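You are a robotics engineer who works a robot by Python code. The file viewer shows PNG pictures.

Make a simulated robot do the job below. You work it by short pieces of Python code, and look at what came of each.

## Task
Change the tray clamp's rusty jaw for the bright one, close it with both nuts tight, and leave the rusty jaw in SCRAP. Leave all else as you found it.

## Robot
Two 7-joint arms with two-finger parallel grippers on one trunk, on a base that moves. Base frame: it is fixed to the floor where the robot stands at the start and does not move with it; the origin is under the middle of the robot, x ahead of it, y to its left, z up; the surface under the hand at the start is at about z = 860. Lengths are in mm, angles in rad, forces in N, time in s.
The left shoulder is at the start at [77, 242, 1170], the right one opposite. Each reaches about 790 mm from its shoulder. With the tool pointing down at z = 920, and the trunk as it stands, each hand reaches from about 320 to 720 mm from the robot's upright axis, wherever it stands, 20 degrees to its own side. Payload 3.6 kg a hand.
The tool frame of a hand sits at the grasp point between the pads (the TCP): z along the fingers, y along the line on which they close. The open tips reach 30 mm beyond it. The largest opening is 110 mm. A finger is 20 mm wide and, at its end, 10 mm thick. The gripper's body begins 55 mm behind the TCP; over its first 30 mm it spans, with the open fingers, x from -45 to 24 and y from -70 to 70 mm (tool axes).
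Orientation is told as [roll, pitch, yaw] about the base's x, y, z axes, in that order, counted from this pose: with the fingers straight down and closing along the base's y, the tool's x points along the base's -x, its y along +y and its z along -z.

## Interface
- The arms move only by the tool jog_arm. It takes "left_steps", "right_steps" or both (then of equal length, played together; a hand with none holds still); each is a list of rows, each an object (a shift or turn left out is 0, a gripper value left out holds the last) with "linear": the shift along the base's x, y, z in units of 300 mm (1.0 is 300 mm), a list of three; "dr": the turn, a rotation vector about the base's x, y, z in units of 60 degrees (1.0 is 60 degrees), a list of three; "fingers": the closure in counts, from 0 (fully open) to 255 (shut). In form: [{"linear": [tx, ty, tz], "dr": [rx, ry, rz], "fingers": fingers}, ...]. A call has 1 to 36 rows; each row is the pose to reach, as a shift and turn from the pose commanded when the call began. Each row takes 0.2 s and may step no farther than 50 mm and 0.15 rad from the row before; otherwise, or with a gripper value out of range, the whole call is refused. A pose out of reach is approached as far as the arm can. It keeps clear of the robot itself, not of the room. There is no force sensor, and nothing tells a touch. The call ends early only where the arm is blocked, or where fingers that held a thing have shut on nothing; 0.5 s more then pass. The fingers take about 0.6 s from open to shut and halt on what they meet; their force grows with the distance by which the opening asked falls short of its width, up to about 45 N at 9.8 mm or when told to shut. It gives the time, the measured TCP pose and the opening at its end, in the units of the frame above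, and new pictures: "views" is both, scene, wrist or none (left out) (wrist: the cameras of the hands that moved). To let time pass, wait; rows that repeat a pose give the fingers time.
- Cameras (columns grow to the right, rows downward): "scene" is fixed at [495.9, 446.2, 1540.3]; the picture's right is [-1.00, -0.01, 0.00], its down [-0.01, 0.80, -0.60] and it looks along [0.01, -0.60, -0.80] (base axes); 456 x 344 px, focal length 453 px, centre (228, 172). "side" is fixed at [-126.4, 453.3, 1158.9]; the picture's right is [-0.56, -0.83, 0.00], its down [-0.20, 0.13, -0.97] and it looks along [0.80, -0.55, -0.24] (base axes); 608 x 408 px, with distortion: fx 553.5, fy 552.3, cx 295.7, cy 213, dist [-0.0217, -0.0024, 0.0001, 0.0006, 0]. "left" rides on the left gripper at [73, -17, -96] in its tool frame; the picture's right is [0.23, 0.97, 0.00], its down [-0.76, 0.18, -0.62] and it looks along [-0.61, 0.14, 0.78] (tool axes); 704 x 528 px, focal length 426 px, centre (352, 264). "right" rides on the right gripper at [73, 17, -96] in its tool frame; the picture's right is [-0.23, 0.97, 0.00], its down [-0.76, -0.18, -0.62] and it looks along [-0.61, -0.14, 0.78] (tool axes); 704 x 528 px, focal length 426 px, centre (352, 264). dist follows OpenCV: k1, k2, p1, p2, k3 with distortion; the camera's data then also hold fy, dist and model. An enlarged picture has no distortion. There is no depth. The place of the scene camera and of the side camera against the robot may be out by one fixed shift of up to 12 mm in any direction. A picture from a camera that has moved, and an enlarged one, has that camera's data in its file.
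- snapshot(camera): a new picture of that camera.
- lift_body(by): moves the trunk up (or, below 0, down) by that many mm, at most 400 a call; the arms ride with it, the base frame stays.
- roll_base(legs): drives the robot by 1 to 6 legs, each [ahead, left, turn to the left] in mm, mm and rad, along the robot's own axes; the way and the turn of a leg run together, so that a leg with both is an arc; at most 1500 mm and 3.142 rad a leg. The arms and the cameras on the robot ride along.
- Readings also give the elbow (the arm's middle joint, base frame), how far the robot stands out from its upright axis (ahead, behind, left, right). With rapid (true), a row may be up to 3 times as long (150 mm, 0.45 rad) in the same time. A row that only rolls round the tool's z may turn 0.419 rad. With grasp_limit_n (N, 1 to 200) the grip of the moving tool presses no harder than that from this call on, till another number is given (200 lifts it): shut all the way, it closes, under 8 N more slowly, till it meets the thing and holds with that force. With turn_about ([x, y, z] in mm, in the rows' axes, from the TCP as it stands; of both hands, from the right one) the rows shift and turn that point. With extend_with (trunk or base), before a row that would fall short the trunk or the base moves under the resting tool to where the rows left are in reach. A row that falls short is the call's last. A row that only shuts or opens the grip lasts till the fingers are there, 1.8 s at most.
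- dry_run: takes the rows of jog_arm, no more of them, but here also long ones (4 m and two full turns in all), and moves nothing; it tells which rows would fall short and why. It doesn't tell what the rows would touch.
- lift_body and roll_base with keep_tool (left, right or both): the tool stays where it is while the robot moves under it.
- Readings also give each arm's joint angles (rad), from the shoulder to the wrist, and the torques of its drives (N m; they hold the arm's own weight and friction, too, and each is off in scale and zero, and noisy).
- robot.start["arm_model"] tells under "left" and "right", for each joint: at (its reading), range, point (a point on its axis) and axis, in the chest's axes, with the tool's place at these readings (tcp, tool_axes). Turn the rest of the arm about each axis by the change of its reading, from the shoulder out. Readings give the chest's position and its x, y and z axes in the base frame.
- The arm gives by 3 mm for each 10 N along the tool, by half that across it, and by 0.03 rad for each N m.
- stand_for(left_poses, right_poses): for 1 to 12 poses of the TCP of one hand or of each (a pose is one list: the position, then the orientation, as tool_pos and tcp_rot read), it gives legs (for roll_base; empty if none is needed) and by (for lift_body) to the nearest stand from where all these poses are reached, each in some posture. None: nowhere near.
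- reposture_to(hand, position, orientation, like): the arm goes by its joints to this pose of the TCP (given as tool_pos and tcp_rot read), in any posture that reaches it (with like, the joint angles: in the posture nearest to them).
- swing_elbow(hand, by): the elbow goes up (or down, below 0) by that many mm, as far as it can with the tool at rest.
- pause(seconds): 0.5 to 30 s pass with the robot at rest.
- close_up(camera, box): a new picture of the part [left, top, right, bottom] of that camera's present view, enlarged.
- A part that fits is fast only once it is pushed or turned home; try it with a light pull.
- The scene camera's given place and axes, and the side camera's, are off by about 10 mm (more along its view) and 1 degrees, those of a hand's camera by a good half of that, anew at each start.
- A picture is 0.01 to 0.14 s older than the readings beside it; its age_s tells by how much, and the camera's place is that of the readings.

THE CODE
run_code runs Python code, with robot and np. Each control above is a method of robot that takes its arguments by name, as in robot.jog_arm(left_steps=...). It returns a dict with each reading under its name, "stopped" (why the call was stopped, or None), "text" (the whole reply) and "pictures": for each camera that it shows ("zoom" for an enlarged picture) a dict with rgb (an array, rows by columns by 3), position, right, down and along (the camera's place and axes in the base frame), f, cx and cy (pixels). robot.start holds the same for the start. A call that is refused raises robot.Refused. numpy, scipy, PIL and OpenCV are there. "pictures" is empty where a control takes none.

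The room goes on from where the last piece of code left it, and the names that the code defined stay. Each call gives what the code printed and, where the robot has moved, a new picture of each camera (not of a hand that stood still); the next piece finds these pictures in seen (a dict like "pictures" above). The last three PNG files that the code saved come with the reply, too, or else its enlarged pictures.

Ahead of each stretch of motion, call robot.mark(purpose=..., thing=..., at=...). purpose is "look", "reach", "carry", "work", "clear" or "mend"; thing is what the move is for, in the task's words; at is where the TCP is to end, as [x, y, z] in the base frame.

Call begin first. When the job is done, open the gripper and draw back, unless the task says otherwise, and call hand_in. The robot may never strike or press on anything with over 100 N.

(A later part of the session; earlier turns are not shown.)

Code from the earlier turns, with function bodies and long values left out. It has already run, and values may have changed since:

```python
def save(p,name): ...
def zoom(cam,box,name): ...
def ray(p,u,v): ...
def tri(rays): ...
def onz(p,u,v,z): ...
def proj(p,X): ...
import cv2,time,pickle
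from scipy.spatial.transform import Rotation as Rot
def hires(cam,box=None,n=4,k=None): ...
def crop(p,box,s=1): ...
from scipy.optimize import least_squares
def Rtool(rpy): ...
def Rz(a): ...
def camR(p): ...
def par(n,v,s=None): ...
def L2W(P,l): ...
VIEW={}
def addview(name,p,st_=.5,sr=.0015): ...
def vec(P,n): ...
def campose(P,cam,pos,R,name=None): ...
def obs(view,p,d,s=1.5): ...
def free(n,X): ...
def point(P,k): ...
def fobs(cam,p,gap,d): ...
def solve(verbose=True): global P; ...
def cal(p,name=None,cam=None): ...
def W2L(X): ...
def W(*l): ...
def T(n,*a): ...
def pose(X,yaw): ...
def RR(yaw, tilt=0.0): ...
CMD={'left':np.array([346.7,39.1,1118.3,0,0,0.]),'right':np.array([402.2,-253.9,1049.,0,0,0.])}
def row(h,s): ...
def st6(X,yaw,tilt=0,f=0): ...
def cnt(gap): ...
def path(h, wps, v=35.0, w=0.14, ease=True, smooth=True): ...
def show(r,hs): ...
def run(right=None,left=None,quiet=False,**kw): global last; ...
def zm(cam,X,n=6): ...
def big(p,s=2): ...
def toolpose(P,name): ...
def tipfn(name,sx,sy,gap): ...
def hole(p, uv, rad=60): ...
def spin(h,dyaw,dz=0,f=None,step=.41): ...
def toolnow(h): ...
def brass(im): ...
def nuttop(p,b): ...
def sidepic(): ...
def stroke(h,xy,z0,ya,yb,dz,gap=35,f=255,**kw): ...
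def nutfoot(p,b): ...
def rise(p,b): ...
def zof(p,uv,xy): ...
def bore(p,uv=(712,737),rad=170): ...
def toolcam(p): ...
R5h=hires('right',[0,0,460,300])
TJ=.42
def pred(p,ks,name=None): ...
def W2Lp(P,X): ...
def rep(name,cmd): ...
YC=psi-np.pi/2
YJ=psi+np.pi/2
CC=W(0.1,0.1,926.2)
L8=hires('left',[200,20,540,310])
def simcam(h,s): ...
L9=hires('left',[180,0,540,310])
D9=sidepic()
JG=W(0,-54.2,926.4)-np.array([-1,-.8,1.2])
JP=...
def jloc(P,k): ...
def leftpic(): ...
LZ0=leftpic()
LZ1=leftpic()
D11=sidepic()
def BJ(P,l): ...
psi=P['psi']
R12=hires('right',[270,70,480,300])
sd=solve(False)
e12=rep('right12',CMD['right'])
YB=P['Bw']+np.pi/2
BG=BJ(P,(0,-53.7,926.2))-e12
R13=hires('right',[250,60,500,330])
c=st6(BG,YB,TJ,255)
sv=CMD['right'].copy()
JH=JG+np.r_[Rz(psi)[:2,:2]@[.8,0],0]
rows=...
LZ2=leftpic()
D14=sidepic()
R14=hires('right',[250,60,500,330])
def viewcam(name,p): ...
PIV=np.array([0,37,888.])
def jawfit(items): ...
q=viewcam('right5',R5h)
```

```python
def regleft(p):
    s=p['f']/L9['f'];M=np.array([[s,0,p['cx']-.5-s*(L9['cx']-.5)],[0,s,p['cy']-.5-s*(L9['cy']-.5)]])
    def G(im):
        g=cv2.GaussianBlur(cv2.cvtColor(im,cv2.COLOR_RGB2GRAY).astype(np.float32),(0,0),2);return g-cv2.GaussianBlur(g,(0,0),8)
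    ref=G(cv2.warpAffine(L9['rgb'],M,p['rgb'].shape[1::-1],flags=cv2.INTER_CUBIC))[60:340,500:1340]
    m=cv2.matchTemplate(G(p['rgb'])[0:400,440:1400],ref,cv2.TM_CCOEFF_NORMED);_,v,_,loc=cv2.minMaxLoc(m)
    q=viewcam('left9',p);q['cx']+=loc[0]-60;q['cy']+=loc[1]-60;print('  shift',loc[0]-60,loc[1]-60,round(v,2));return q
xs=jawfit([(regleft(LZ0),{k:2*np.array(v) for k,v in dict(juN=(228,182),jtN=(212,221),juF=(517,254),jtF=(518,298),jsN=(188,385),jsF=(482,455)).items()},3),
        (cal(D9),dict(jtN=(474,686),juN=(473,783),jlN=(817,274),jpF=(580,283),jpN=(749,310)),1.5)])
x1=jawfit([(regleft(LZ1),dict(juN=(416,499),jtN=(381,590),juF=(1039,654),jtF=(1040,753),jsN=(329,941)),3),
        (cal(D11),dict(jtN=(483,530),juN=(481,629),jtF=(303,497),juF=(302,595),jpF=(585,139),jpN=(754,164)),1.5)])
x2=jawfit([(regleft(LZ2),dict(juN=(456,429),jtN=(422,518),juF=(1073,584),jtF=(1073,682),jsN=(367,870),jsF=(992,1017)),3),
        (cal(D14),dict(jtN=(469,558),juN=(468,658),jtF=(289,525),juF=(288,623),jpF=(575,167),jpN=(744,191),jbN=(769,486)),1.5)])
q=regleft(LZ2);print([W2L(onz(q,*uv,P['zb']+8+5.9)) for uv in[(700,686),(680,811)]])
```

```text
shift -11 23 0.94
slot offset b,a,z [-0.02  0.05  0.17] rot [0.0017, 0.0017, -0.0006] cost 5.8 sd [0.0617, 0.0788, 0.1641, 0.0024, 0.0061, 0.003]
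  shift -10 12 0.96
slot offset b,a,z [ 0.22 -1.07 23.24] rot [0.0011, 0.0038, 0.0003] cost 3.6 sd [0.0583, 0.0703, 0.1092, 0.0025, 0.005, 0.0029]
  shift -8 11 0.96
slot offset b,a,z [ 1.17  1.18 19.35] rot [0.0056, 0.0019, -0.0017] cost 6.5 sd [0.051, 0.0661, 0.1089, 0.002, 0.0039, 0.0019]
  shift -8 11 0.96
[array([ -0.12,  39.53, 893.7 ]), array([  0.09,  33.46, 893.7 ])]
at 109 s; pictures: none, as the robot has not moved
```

```python
def dl(b,a,z): return Rz(psi)@np.array([b,a,z],float)
c=CMD['right'].copy();c[:3]+=dl(-1.15,-1.15,-2.5);c[4]-=.004
r=run([c])
LZ3=leftpic();save(LZ3,'z1.png');D15=sidepic();save(D15,'z2.png')
def track(p0,p1,d,w=45,sr=90):
    def G(im):
        g=cv2.GaussianBlur(cv2.cvtColor(im,cv2.COLOR_RGB2GRAY).astype(np.float32),(0,0),1.5)
        return cv2.copyMakeBorder(np.sqrt(np.hypot(cv2.Sobel(g,-1,1,0),cv2.Sobel(g,-1,0,1))),300,300,300,300,cv2.BORDER_CONSTANT)
    a,b=G(p0['rgb']),G(p1['rgb']);out={}
    for k,(u,v) in d.items():
        U,V=int(u)+300,int(v)+300
        m=cv2.matchTemplate(b[V-w-sr:V+w+sr,U-w-sr:U+w+sr],a[V-w:V+w,U-w:U+w],cv2.TM_CCOEFF_NORMED);_,s,_,loc=cv2.minMaxLoc(m)
        print('   ',k,loc[0]-sr,loc[1]-sr,round(s,2),end='')
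        if s>.55: out[k]=(u+loc[0]-sr,v+loc[1]-sr)
    print();return out
dL=dict(juN=(456,429),jtN=(422,518),juF=(1073,584),jtF=(1073,682),jsN=(367,870),jsF=(992,1017))
dD=dict(jtN=(469,558),juN=(468,658),jtF=(289,525),juF=(288,623),jpF=(575,167),jpN=(744,191),jbN=(769,486))
x3=jawfit([(regleft(LZ3),track(LZ2,LZ3,dL),3),(cal(D15),track(D14,D15,dD,22,40),1.5)])
```

```text
right t 109.2 stop None pos [503.6, -133.2, 944.0] err [-0.49  0.28  0.3 ] rot [-0.001, -0.416, 1.959] gap 29.8 
    q [1.508, 0.677, -1.415, 1.609, 2.258, -1.658, -0.574] tq [16.53, 0.48, 9.31, 2.08, 0.85, 0.55, -0.01] chest [58.6, 0.4, 1173.1]
  shift -13 15 0.96
    juN -13 9 0.94    jtN -13 6 0.97    juF -22 6 0.88    jtF -21 4 0.94    jsN -5 4 0.79    jsF -20 0 0.95
    jtN 6 18 0.92    juN 6 17 0.82    jtF -21 11 0.56    juF 5 1 0.85    jpF 4 14 0.95    jpN 4 15 0.93    jbN 5 13 0.96
slot offset b,a,z [ 0.88  0.55 17.35] rot [0.0081, -0.0044, -0.0011] cost 184.0 sd [0.0513, 0.0666, 0.1092, 0.002, 0.0039, 0.0019]
at 109 s; pictures: scene, side, z1.png, z2.png
```

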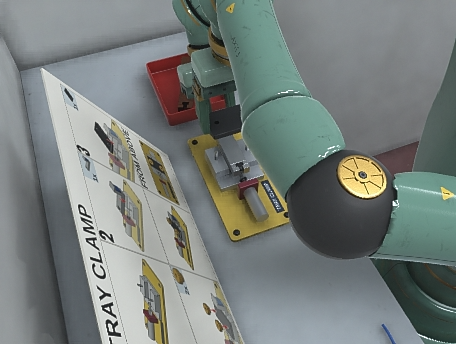

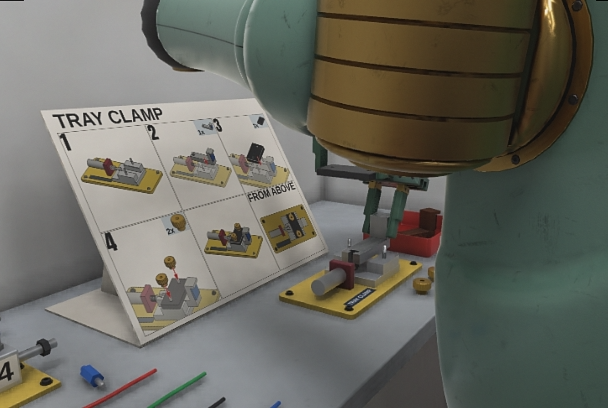

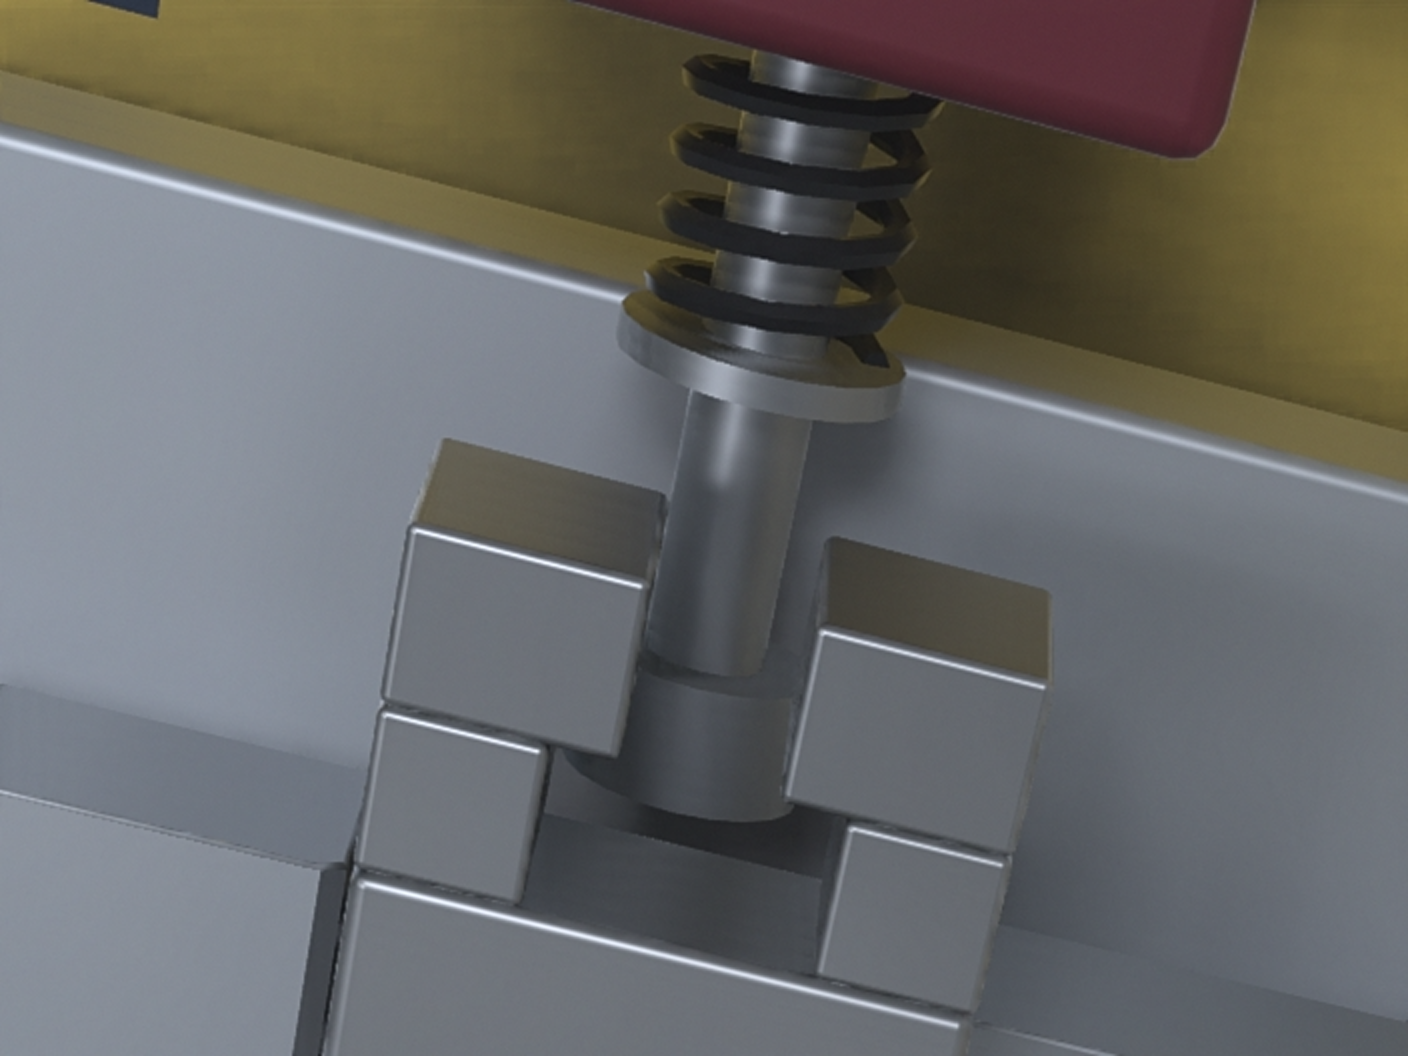

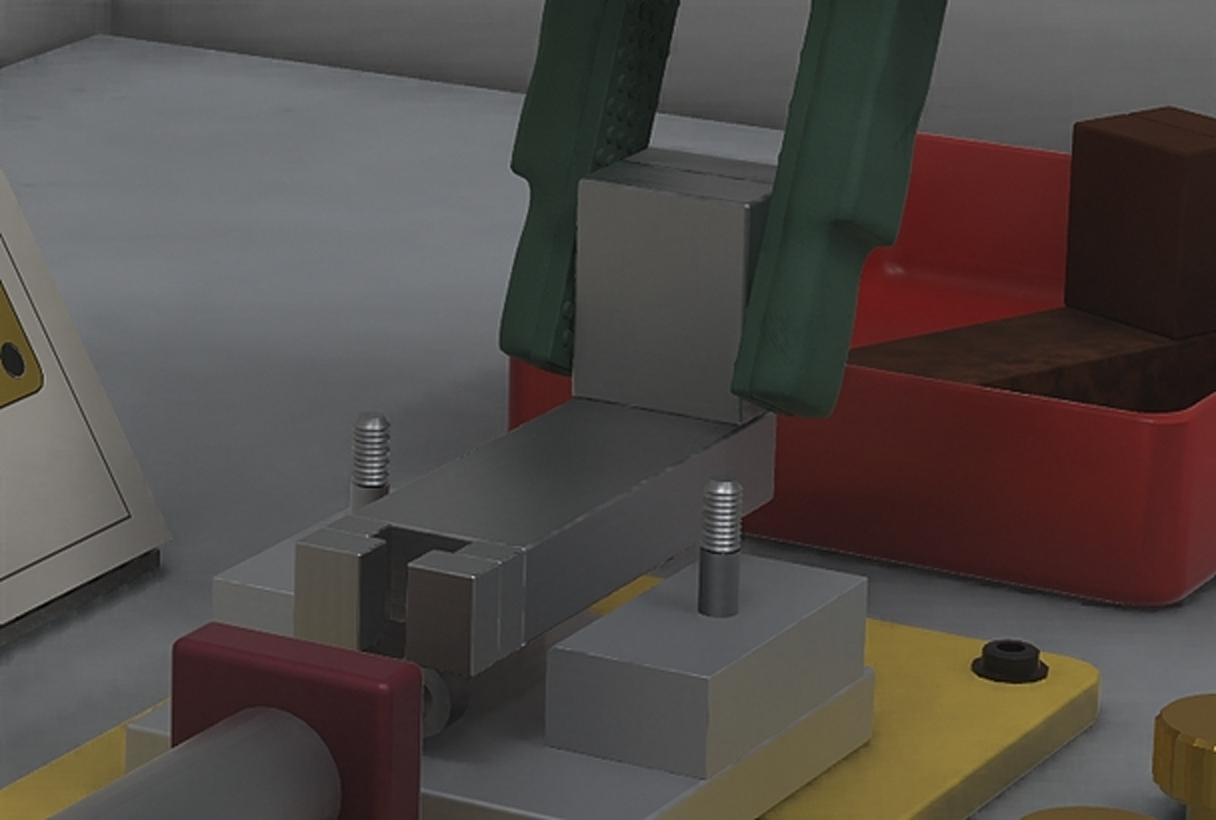

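```python
dD=dict(jtN=(469,558),juN=(468,658),jpF=(575,167),jpN=(744,191),jbN=(769,486))
dL3=track(LZ2,LZ3,dL);dL3['jsN']=(354,874);dD3=track(D14,D15,dD,22,40);dD3['jtF']=(295,543)
x3=jawfit([(regleft(LZ3),dL3,3),(cal(D15),dD3,1.5)])
assert abs(x3[0])<1 and abs(x3[1])<1
c=CMD['right'].copy();c[:3]+=dl(-x3[0],-.15-x3[1],-1.5);e=c.copy();e[2]-=3.5
r=run([c,e])
LZ4=leftpic();save(LZ4,'z1.png');D16=sidepic();save(D16,'z2.png')
dD3.pop('jtF');dD3.pop('jbN')
x4=jawfit([(regleft(LZ4),track(LZ3,LZ4,dL3),3),(cal(D16),track(D15,D16,dD3,22,45),1.5)])
```

```text
juN -13 9 0.94    jtN -13 6 0.97    juF -22 6 0.88    jtF -21 4 0.94    jsN -5 4 0.79    jsF -20 0 0.95
    jtN 6 18 0.92    juN 6 17 0.82    jpF 4 14 0.95    jpN 4 15 0.93    jbN 5 13 0.96
  shift -13 15 0.96
slot offset b,a,z [ 0.68  0.22 16.61] rot [0.0014, 0.0012, -0.0007] cost 5.6 sd [0.0526, 0.0696, 0.1236, 0.0021, 0.0041, 0.002]
right t 109.9 stop None pos [502.3, -134.0, 938.5] err [-1.3   0.08 -0.2 ] rot [-0.001, -0.418, 1.958] gap 29.8 
    q [1.497, 0.681, -1.414, 1.609, 2.25, -1.651, -0.581] tq [16.67, 0.81, 9.98, 1.83, 0.78, 0.64, -0.03] chest [58.6, 0.3, 1173.1]
  shift -12 14 0.96
    juN -14 -5 0.93    jtN -14 -7 0.97    juF -21 -7 0.75    jtF -23 -9 0.92    jsN 1 -9 0.71    jsF -23 -15 0.8
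    jtN 8 28 0.92    juN 8 28 0.83    jpF 8 27 0.95    jpN 7 27 0.94
slot offset b,a,z [-0.11 -0.87 12.27] rot [0.0026, -0.0011, 0.0005] cost 13.6 sd [0.0617, 0.0801, 0.1634, 0.0029, 0.0062, 0.0033]
at 110 s; pictures: scene, right, side, z1.png, z2.png
```

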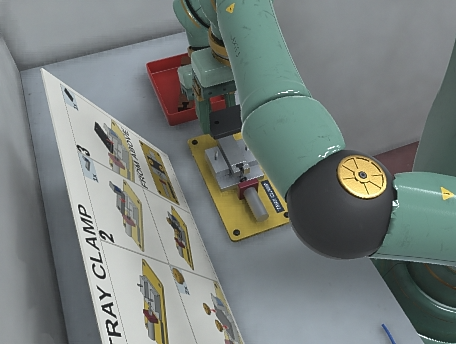

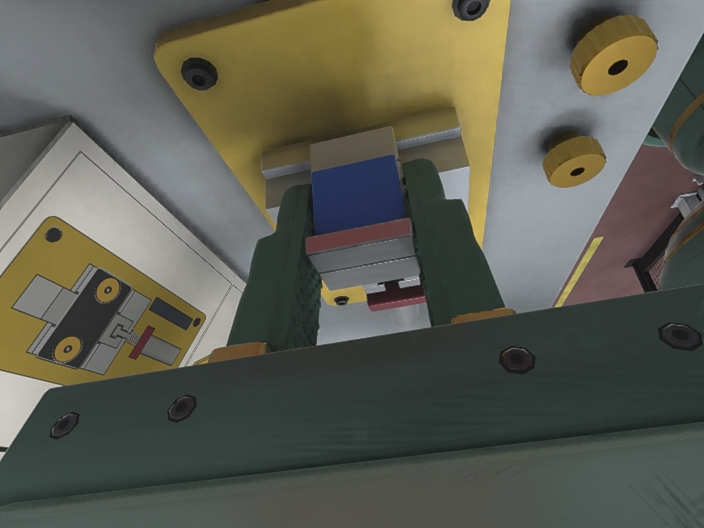

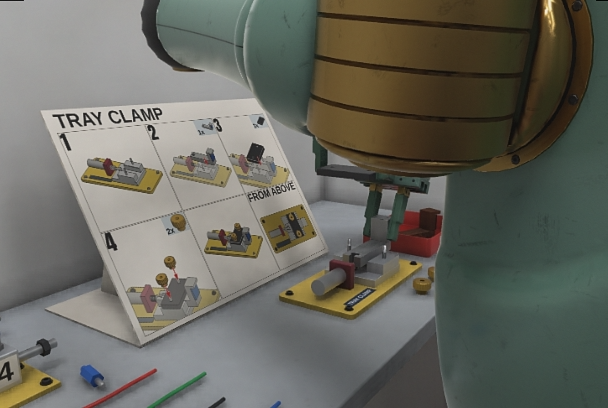

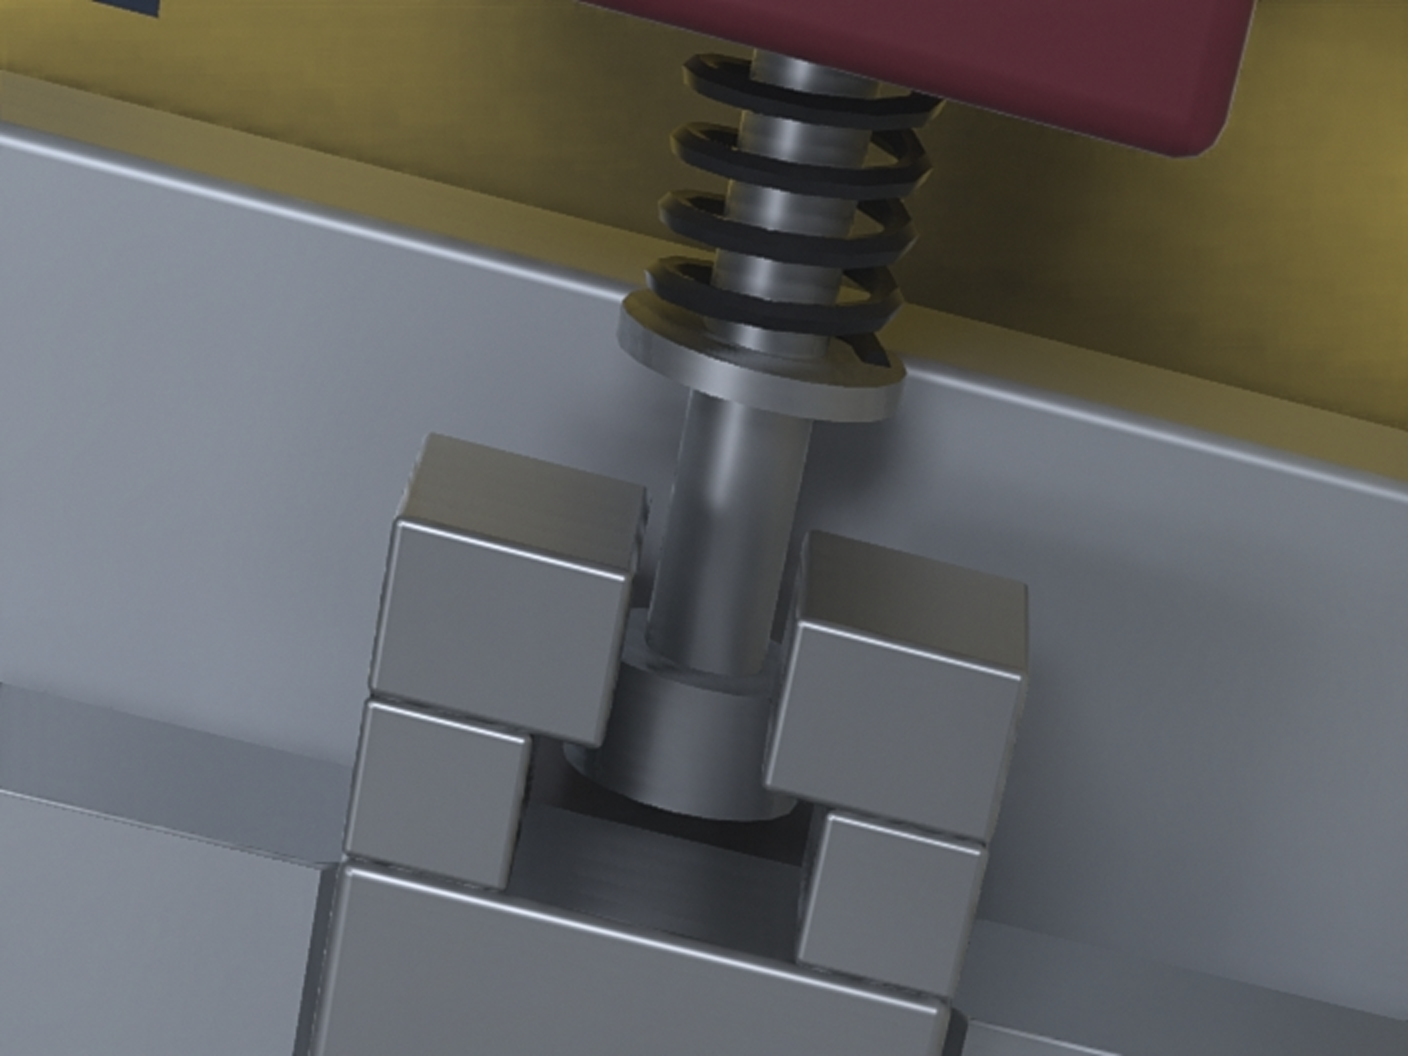

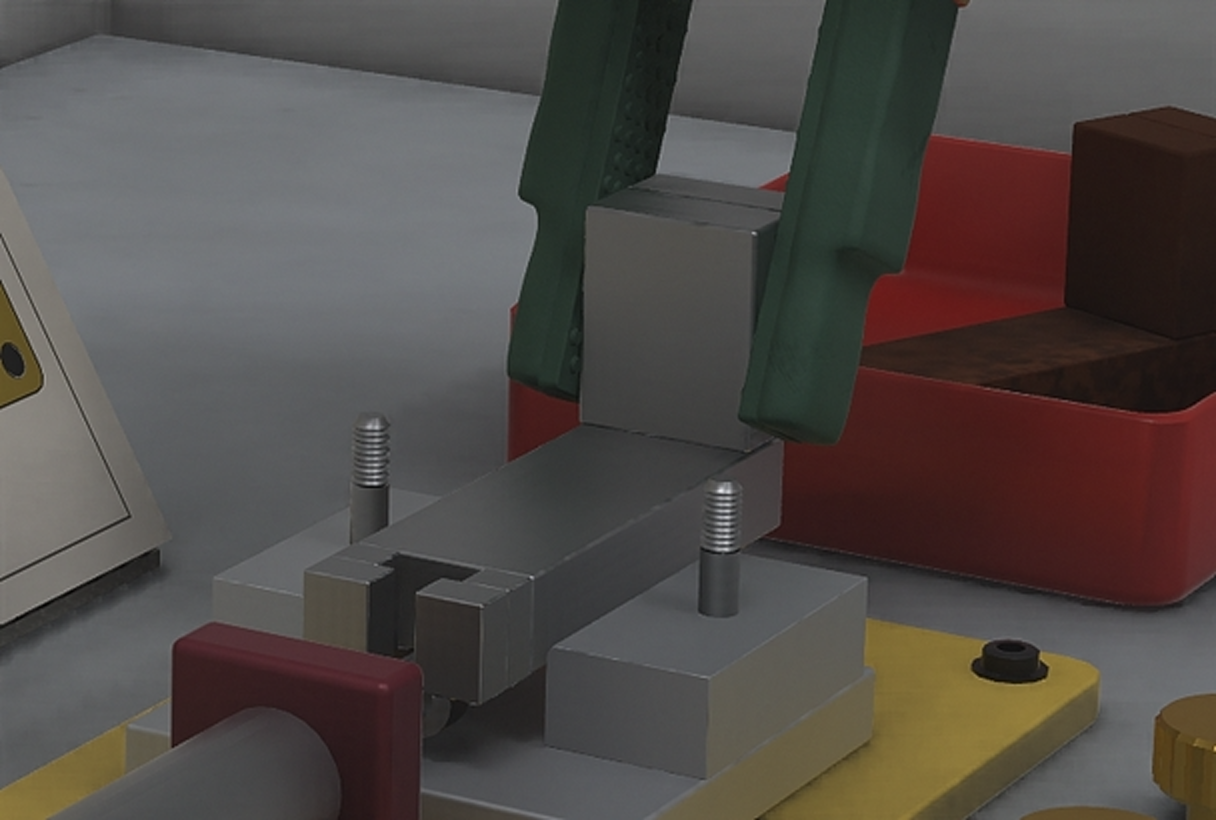

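```python
c=CMD['right'].copy();c[:3]+=dl(.1,.85,0)
r=run([c,c+[0,0,-1,0,0,0],c+[0,0,-3,0,0,0],c+[0,0,-5,0,0,0]])
LZ5=leftpic();D17=sidepic()
dL4=dict(juN=(429,433),jtN=(395,517),juF=(1030,583),jtF=(1028,677));dD4=dict(jtN=(483,604),juN=(482,703),jpF=(587,208),jpN=(755,233))
x5=jawfit([(regleft(LZ5),track(LZ4,LZ5,dL4),3),(cal(D17),track(D16,D17,dD4,22,45),1.5)])
save(LZ5,'z1.png');save(D17,'z2.png')
assert x5[2]<8.6 and abs(x5[3])<.01
c=CMD['right'].copy();c[:3]+=dl(0,(-.15-x5[1])*.6,0)
r=run([c+[0,0,-(x5[2]+1.0)*k,0,0,0] for k in(.4,.75,1)])
LZ6=leftpic();save(LZ6,'z1.png');D18=sidepic();save(D18,'z2.png')
```

```text
right t 111.0 stop None pos [501.3, -132.9, 935.5] err [-2.07  0.36  1.8 ] rot [-0.005, -0.415, 1.959] gap 29.8 
    q [1.487, 0.681, -1.414, 1.614, 2.234, -1.641, -0.583] tq [15.89, 0.79, 9.52, 1.72, 1.18, 0.29, 0.05] chest [58.7, 0.4, 1173.1]
  shift -15 14 0.96
    juN 8 -45 0.87    jtN 8 -49 0.96    juF 2 -45 0.66    jtF 2 -49 0.95
    jtN -4 29 0.94    juN -4 28 0.79    jpF -3 26 0.95    jpN -3 27 0.93
slot offset b,a,z [-0.23  0.29  8.32] rot [0.0025, -0.0031, -0.0014] cost 4.3 sd [0.0712, 0.0854, 0.1648, 0.0029, 0.0063, 0.0035]
right t 111.8 stop None pos [502.3, -132.9, 925.9] err [-1.17  0.6   1.52] rot [0.0, -0.419, 1.961] gap 29.8 
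    q [1.47, 0.675, -1.414, 1.6, 2.224, -1.63, -0.602] tq [14.7, -0.11, 8.18, 1.85, 0.61, 0.26, 0.0] chest [58.5, 0.3, 1173.2]
at 112 s; pictures: scene, right, side, z1.png, z2.png
```

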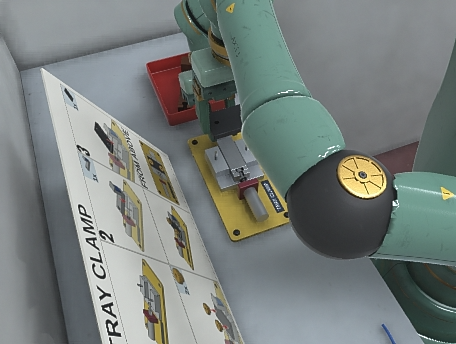

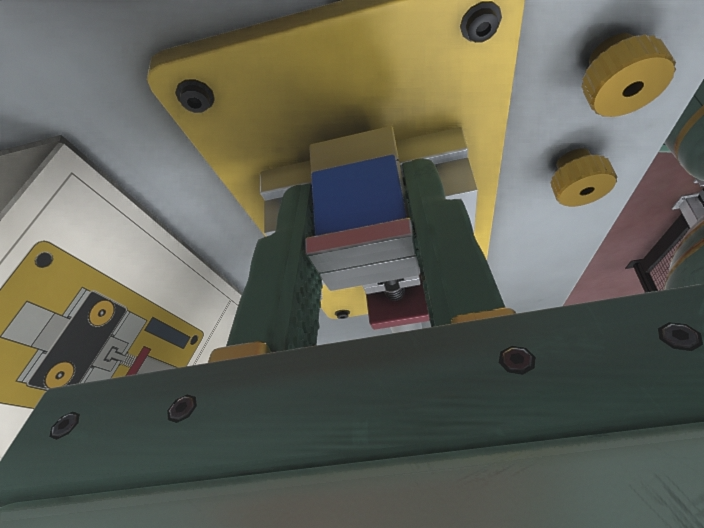

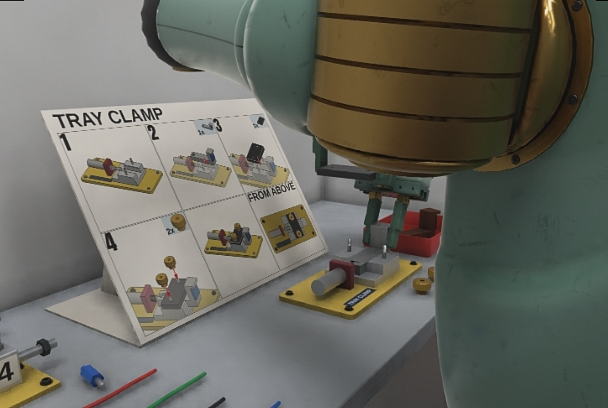

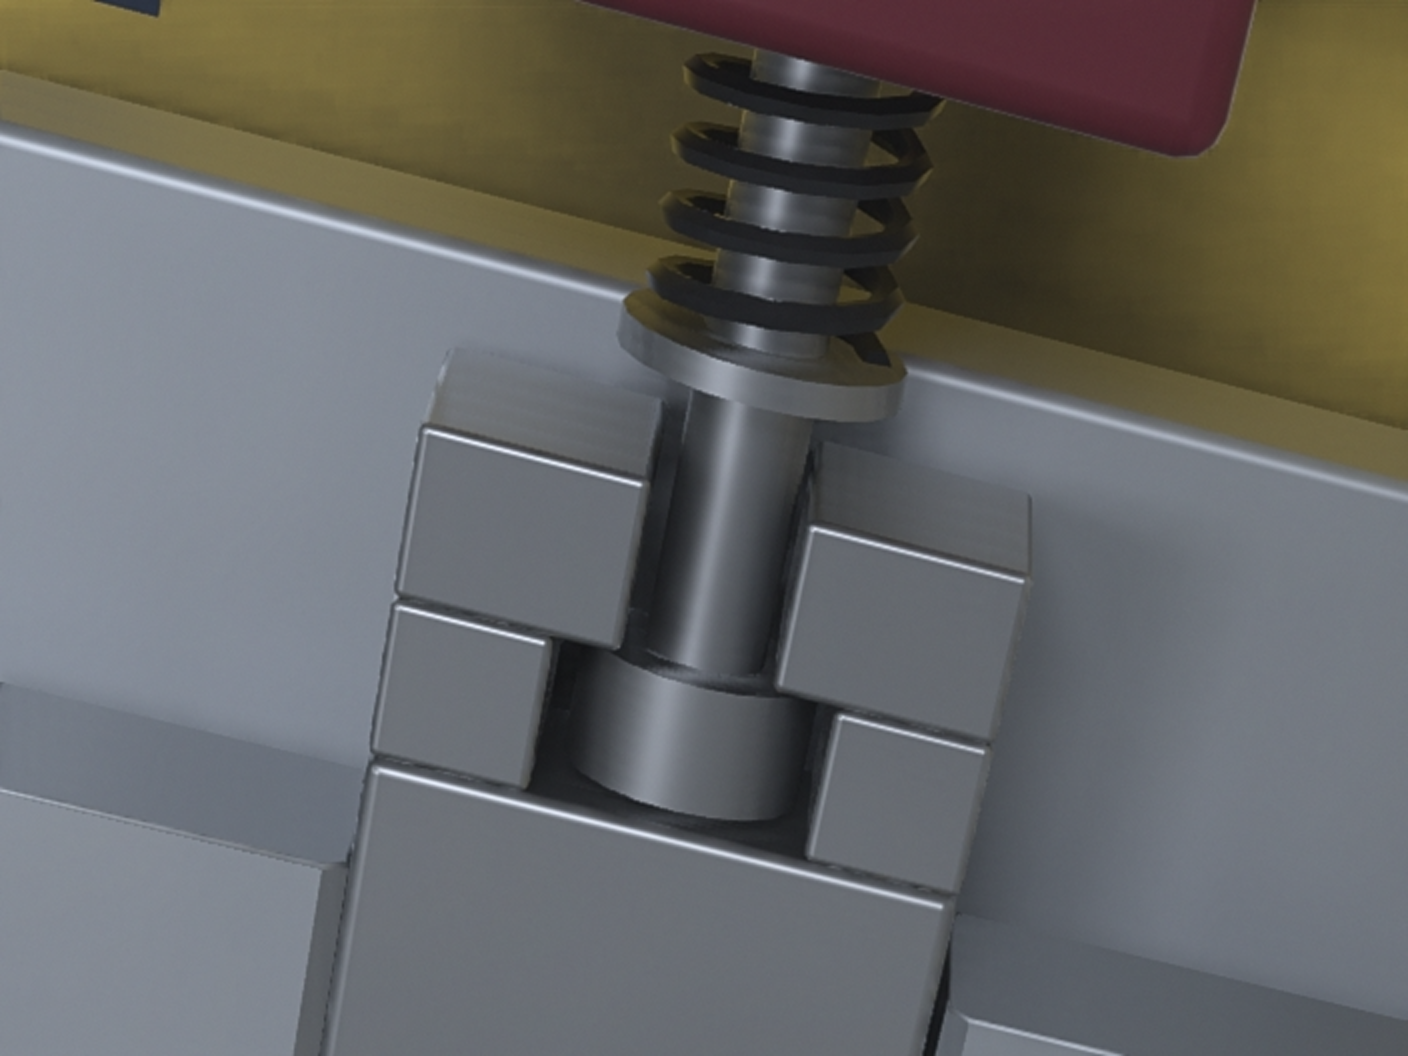

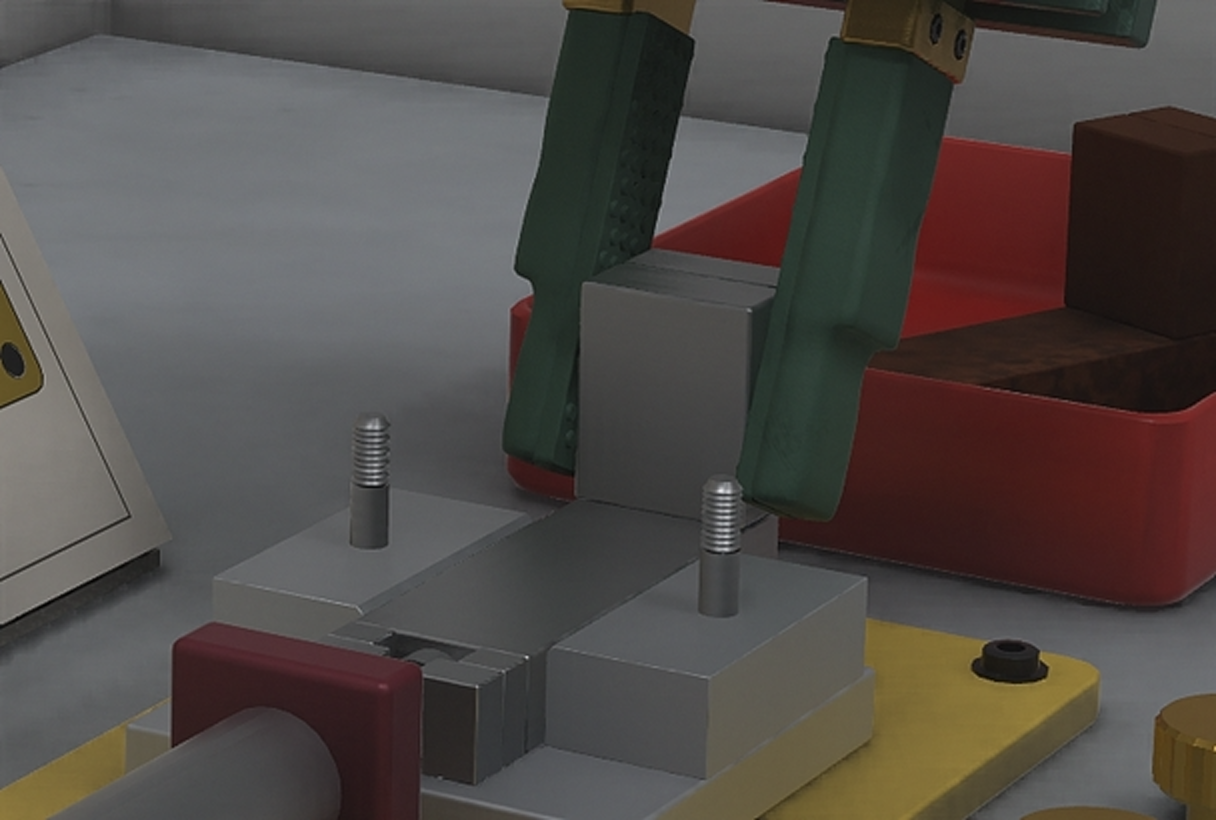

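```python
c=CMD['right'].copy();c[5]=cnt(44)
STB=W(-95,-150,975)
robot.mark(purpose='clear',thing='bright jaw',at=STB.tolist())
sv=CMD['right'].copy();CMD['right']=c
rr=[c]+path('right',[st6(W(0,-75,972),YJ,TJ,cnt(44)),st6(W(-20,-125,985),YJ+.3,.33,cnt(44)),st6(STB,3.0,0,cnt(40))],v=22,w=.145);CMD['right']=sv
ll=[CMD['left'].copy()]*6+path('left',[st6(W(2,8,1000),YC,0,255),st6(CC+[0,0,42],YC,0,255),st6(CC+[0,0,24],YC,0,255)],v=20)
print(len(rr),len(ll),robot.dry_run(right_steps=[row('right',x) for x in (rr+[rr[-1]]*9)[:max(len(rr),len(ll))]],left_steps=[row('left',x) for x in (ll+[ll[-1]]*9)[:max(len(rr),len(ll))]])['text'])
r=run(rr[:5])
robot.mark(purpose='carry',thing='cover plate',at=CC.tolist())
r=run(rr[5:],ll[5:])
L19=hires('left',[200,20,540,310]);save(L19,'z1.png');pred(L19,['tN','tF','sNR','sFR','gNL','gFL','bFL','bNL'])
D19=sidepic();save(D19,'z2.png')
```

```text
13 13 every row is in reach
right t 113.7 stop None pos [510.5, -172.6, 976.9] err [-0.65  0.64 -0.15] rot [0.002, -0.389, 2.079] gap 43.9 
    q [1.578, 0.724, -1.398, 1.562, 2.403, -1.836, -0.672] tq [14.55, 0.19, 7.71, 0.94, 0.31, 0.18, 0.08] chest [58.1, 0.3, 1173.2]
right t 115.8 stop None pos [449.8, -259.4, 975.4] err [-1.61 -1.73  0.4 ] rot [0.002, 0.005, 3.004] gap 40.8 
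    q [1.506, 0.974, -1.302, 2.009, 2.201, -2.1, -1.276] tq [11.94, 0.86, 6.84, 0.25, 0.06, -0.17, 0.07] chest [58.1, 0.4, 1173.1]
left t 115.8 stop None pos [481.5, -81.2, 948.8] err [-1.39  1.3  -1.4 ] rot [-0.002, 0.0, -1.184] gap 87.6 
    q [1.634, -0.07, -1.541, 1.264, 2.089, -1.918, 0.77] tq [15.16, -0.55, 6.23, 1.24, -0.08, -0.01, 0.09] chest [58.1, 0.4, 1173.1]
{'tN': [238.9, 677.5], 'tF': [889.9, 812.7], 'sNR': [116.6, 976.9], 'sFR': [791.4, 1099.9], 'gNL': [177.2, 253.4], 'gFL': [1080.7, 470.3], 'bFL': [1150.6, 141.3], 'bNL': [242.1, -103.4]}
at 116 s; pictures: scene, right, left, side, z1.png, z2.png
```

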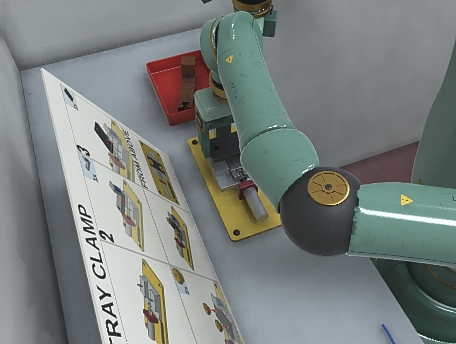

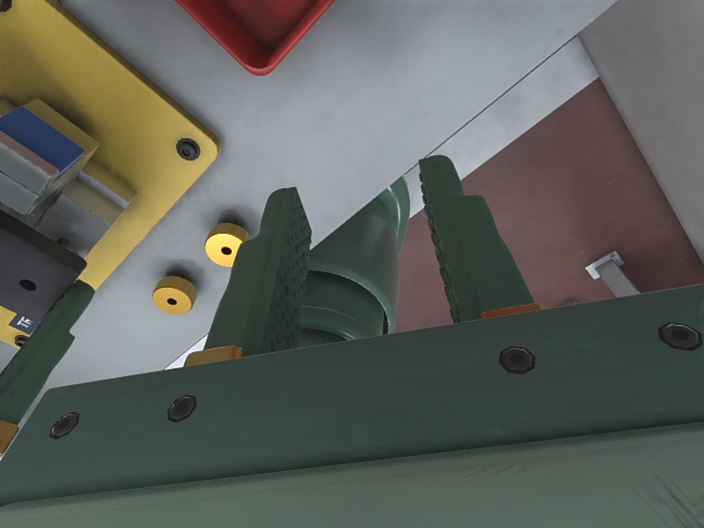

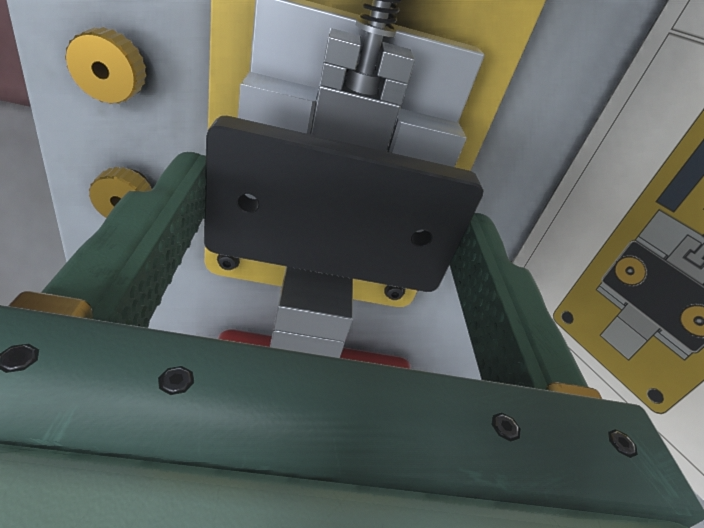

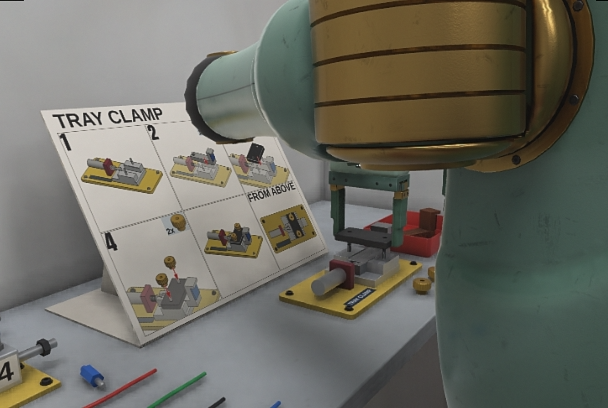

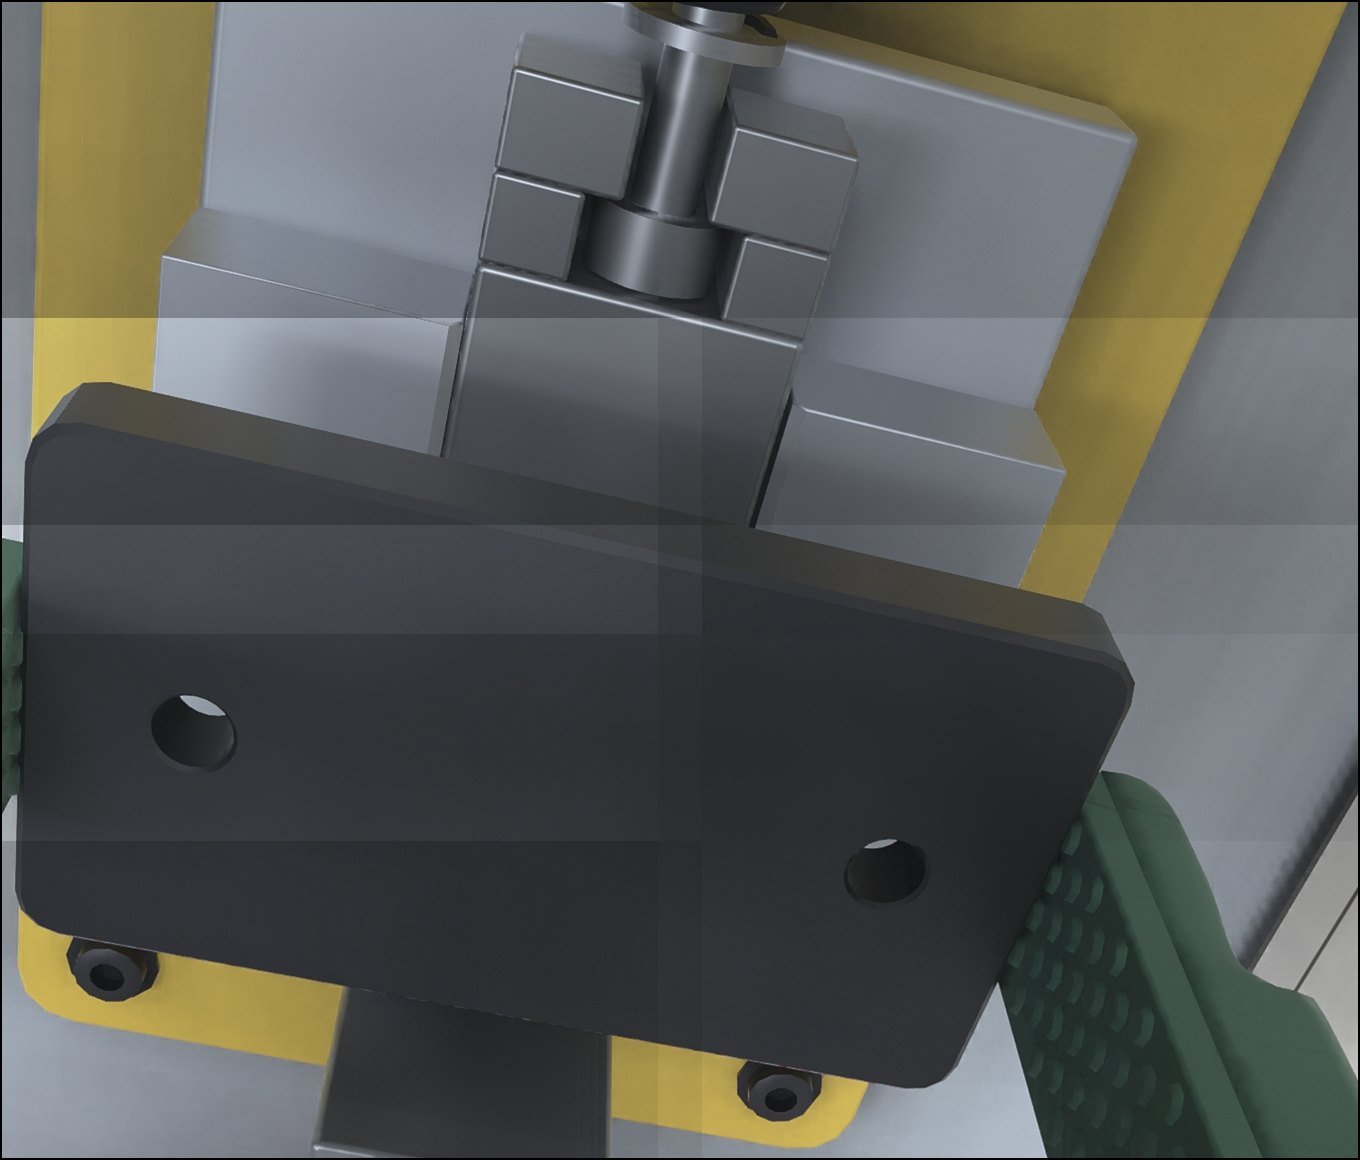

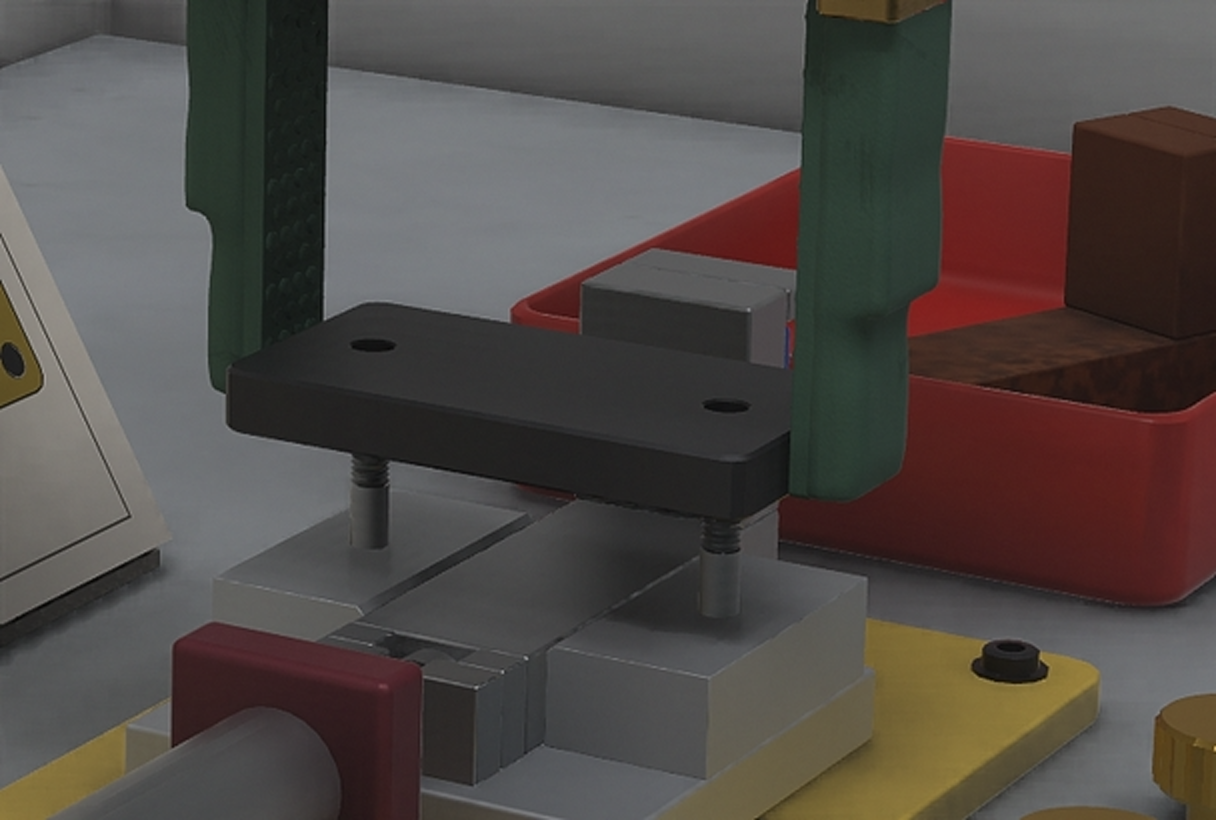

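```python
addview('left19',L19,.9,.002)
obs('left19',L19,dict(sNR=(107,977.5),sFR=(781.5,1100),gNL=(163,257),gFL=(1065,472),bFL=(1135,144)))
sd=solve(False);rep('left19',CMD['left']);rep('left8',st6(CC,YC))
def holes(name,p):
    q=toolcam(p);o,Rt=toolpose(P,name);o8,R8=toolpose(P,'left8');zt=o8[2]-(P['zg']+10)
    return [W2L(o+Rt@onz(q,*uv,zt)) for uv in[(192,733),(887,873)]]
h8=holes('left8',L8);h19=holes('left19',L19);print(h8,h19)
d=cal(D19);print([W2L(onz(d,*uv,h19[0][2])) for uv in[(726,405.5),(373,344.5)]])
```

```text
res side0 f1a [-1.8 -1.3]
  res side0 f2a [-3.3 -0.7]
  res right5 jtF [-3.2  0.4]
  res right5 jsF [-2.6  0. ]
  fres right 1 1 [-2.4  0.7]
  fres right 1 -1 [ 1.7 -0.6]
  fres right -1 -1 [ 1.7 -0.3]
  fres right 1 1 [-3.   0.6]
cost 91.07929225480727 382
left19 tool [481.37 -81.79 950.52] local [ -0.67   1.53 950.52] true-cmd [-1.52  0.71  0.32] rot err [-0.0011, 0.0026, 0.0013]
left8 tool [482.42 -82.31 927.95] local [  0.09   0.66 927.95] true-cmd [-0.47  0.19  1.75] rot err [-0.0024, 0.0023, 0.0001]
[array([-29.7 ,   0.47, 905.99]), array([ 29.81,   0.34, 905.81])] [array([-30.46,   1.34, 928.56]), array([ 29.05,   1.28, 928.39])]
[array([-30.22,   0.83, 928.56]), array([ 29.28,   0.74, 928.56])]
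at 116 s; pictures: none, as the robot has not moved
```

```python
c=CMD['left'].copy();c[:3]+=dl(.6,-.85,-.7)
r=run(left=[c]+[c+[0,0,-z,0,0,0] for z in(1.5,4,7.5)])
D20=sidepic();save(D20,'z2.png')
t=track(D19,D20,dict(hN=(726,405),hF=(373,344),c=(735,460)),30,70)
drop=(t['hN'][1]-405)/6.45;print('drop',drop)
assert drop>6.8 and abs((t['hF'][1]-344)/6.0-drop)<.8
r=run(left=[c+[0,0,-z,0,0,0] for z in(12,17,21,23.2)])
D21=sidepic();save(D21,'z2.png');L21=big(zm('left',(345,175),2.2));save(L21,'z1.png')
```

```text
left t 117.1 stop None pos [482.9, -84.4, 942.2] err [-0.87 -1.34  0.2 ] rot [-0.002, 0.0, -1.184] gap 87.6 
    q [1.621, -0.077, -1.545, 1.25, 2.072, -1.908, 0.757] tq [15.08, -0.58, 6.25, 0.96, -0.03, 0.04, 0.07] chest [58.2, 0.3, 1173.0]
    hN 0 38 0.97    hF 2 37 0.96    c 0 39 0.95
drop 5.891472868217054
Traceback (most recent call last):
  File "code45", line 7, in <module>
    assert drop>6.8 and abs((t['hF'][1]-344)/6.0-drop)<.8
           ^^^^^^^^^^^^^^^^^^^^^^^^^^^^^^^^^^^^^^^^^^^^^^
AssertionError
at 117 s; pictures: scene, left, side, z2.png
```

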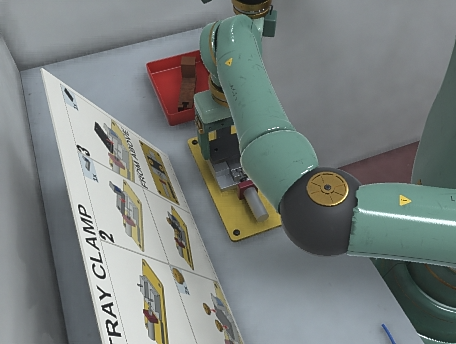

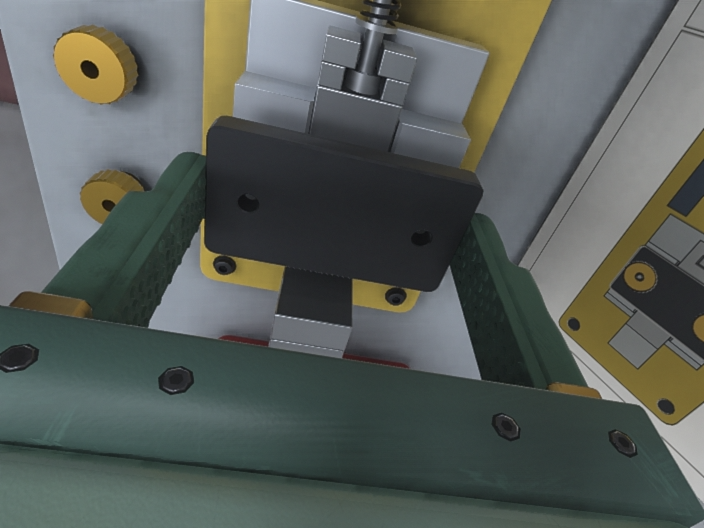

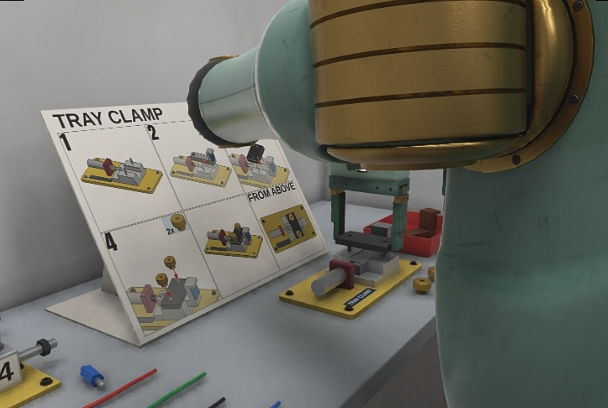

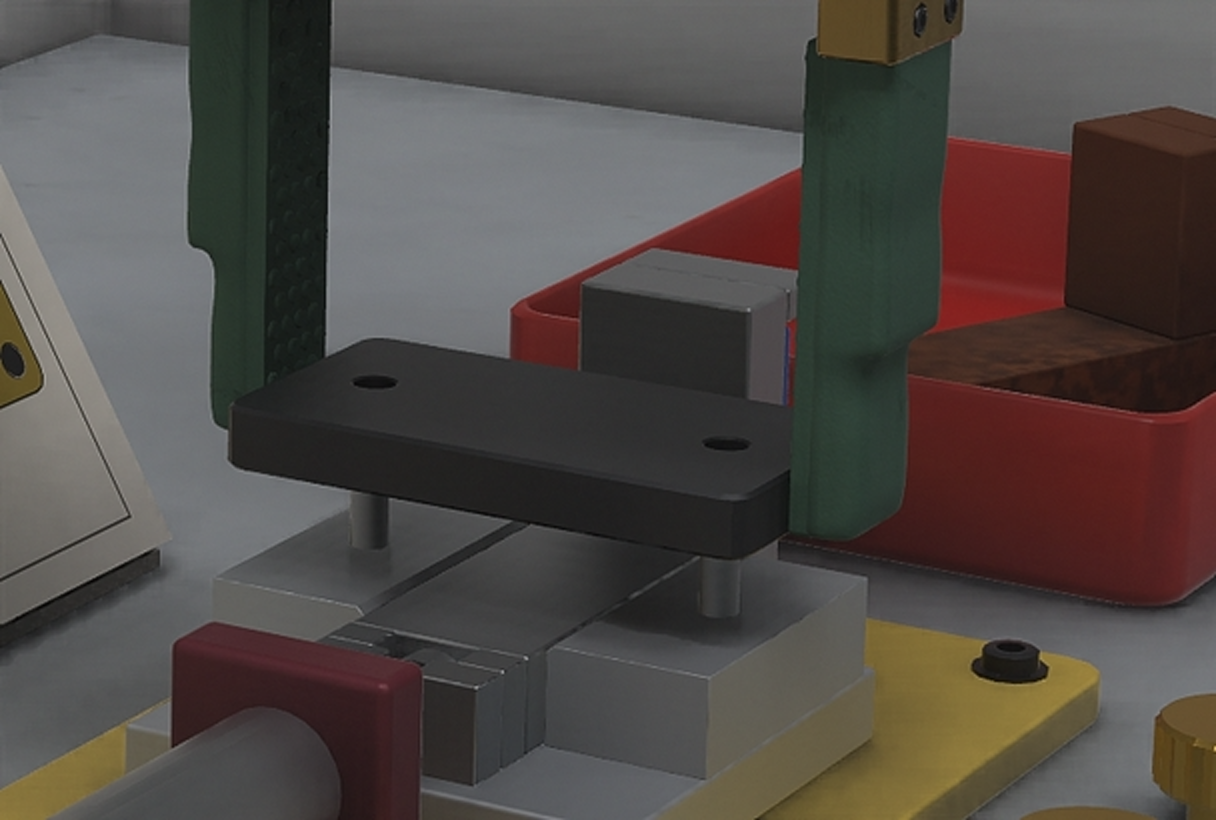

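```python
c=CMD['left'].copy();c[:3]+=dl(0,.55,0)
r=run(left=[np.r_[c[:2],z,c[3:]] for z in(939.5,935.5,931.5,928,925.8)])
D21=sidepic();save(D21,'z2.png');L21=big(zm('left',(345,175),2.2));save(L21,'z1.png')
```

```text
left t 118.1 stop None pos [483.1, -83.3, 927.1] err [-0.46 -0.75  1.3 ] rot [-0.003, 0.003, -1.184] gap 87.6 
    q [1.588, -0.079, -1.553, 1.239, 2.032, -1.883, 0.737] tq [14.43, 0.47, 5.37, 1.0, -0.24, -0.08, 0.08] chest [57.7, -1.6, 1173.8]
at 118 s; pictures: scene, left, side, z2.png, z1.png
```

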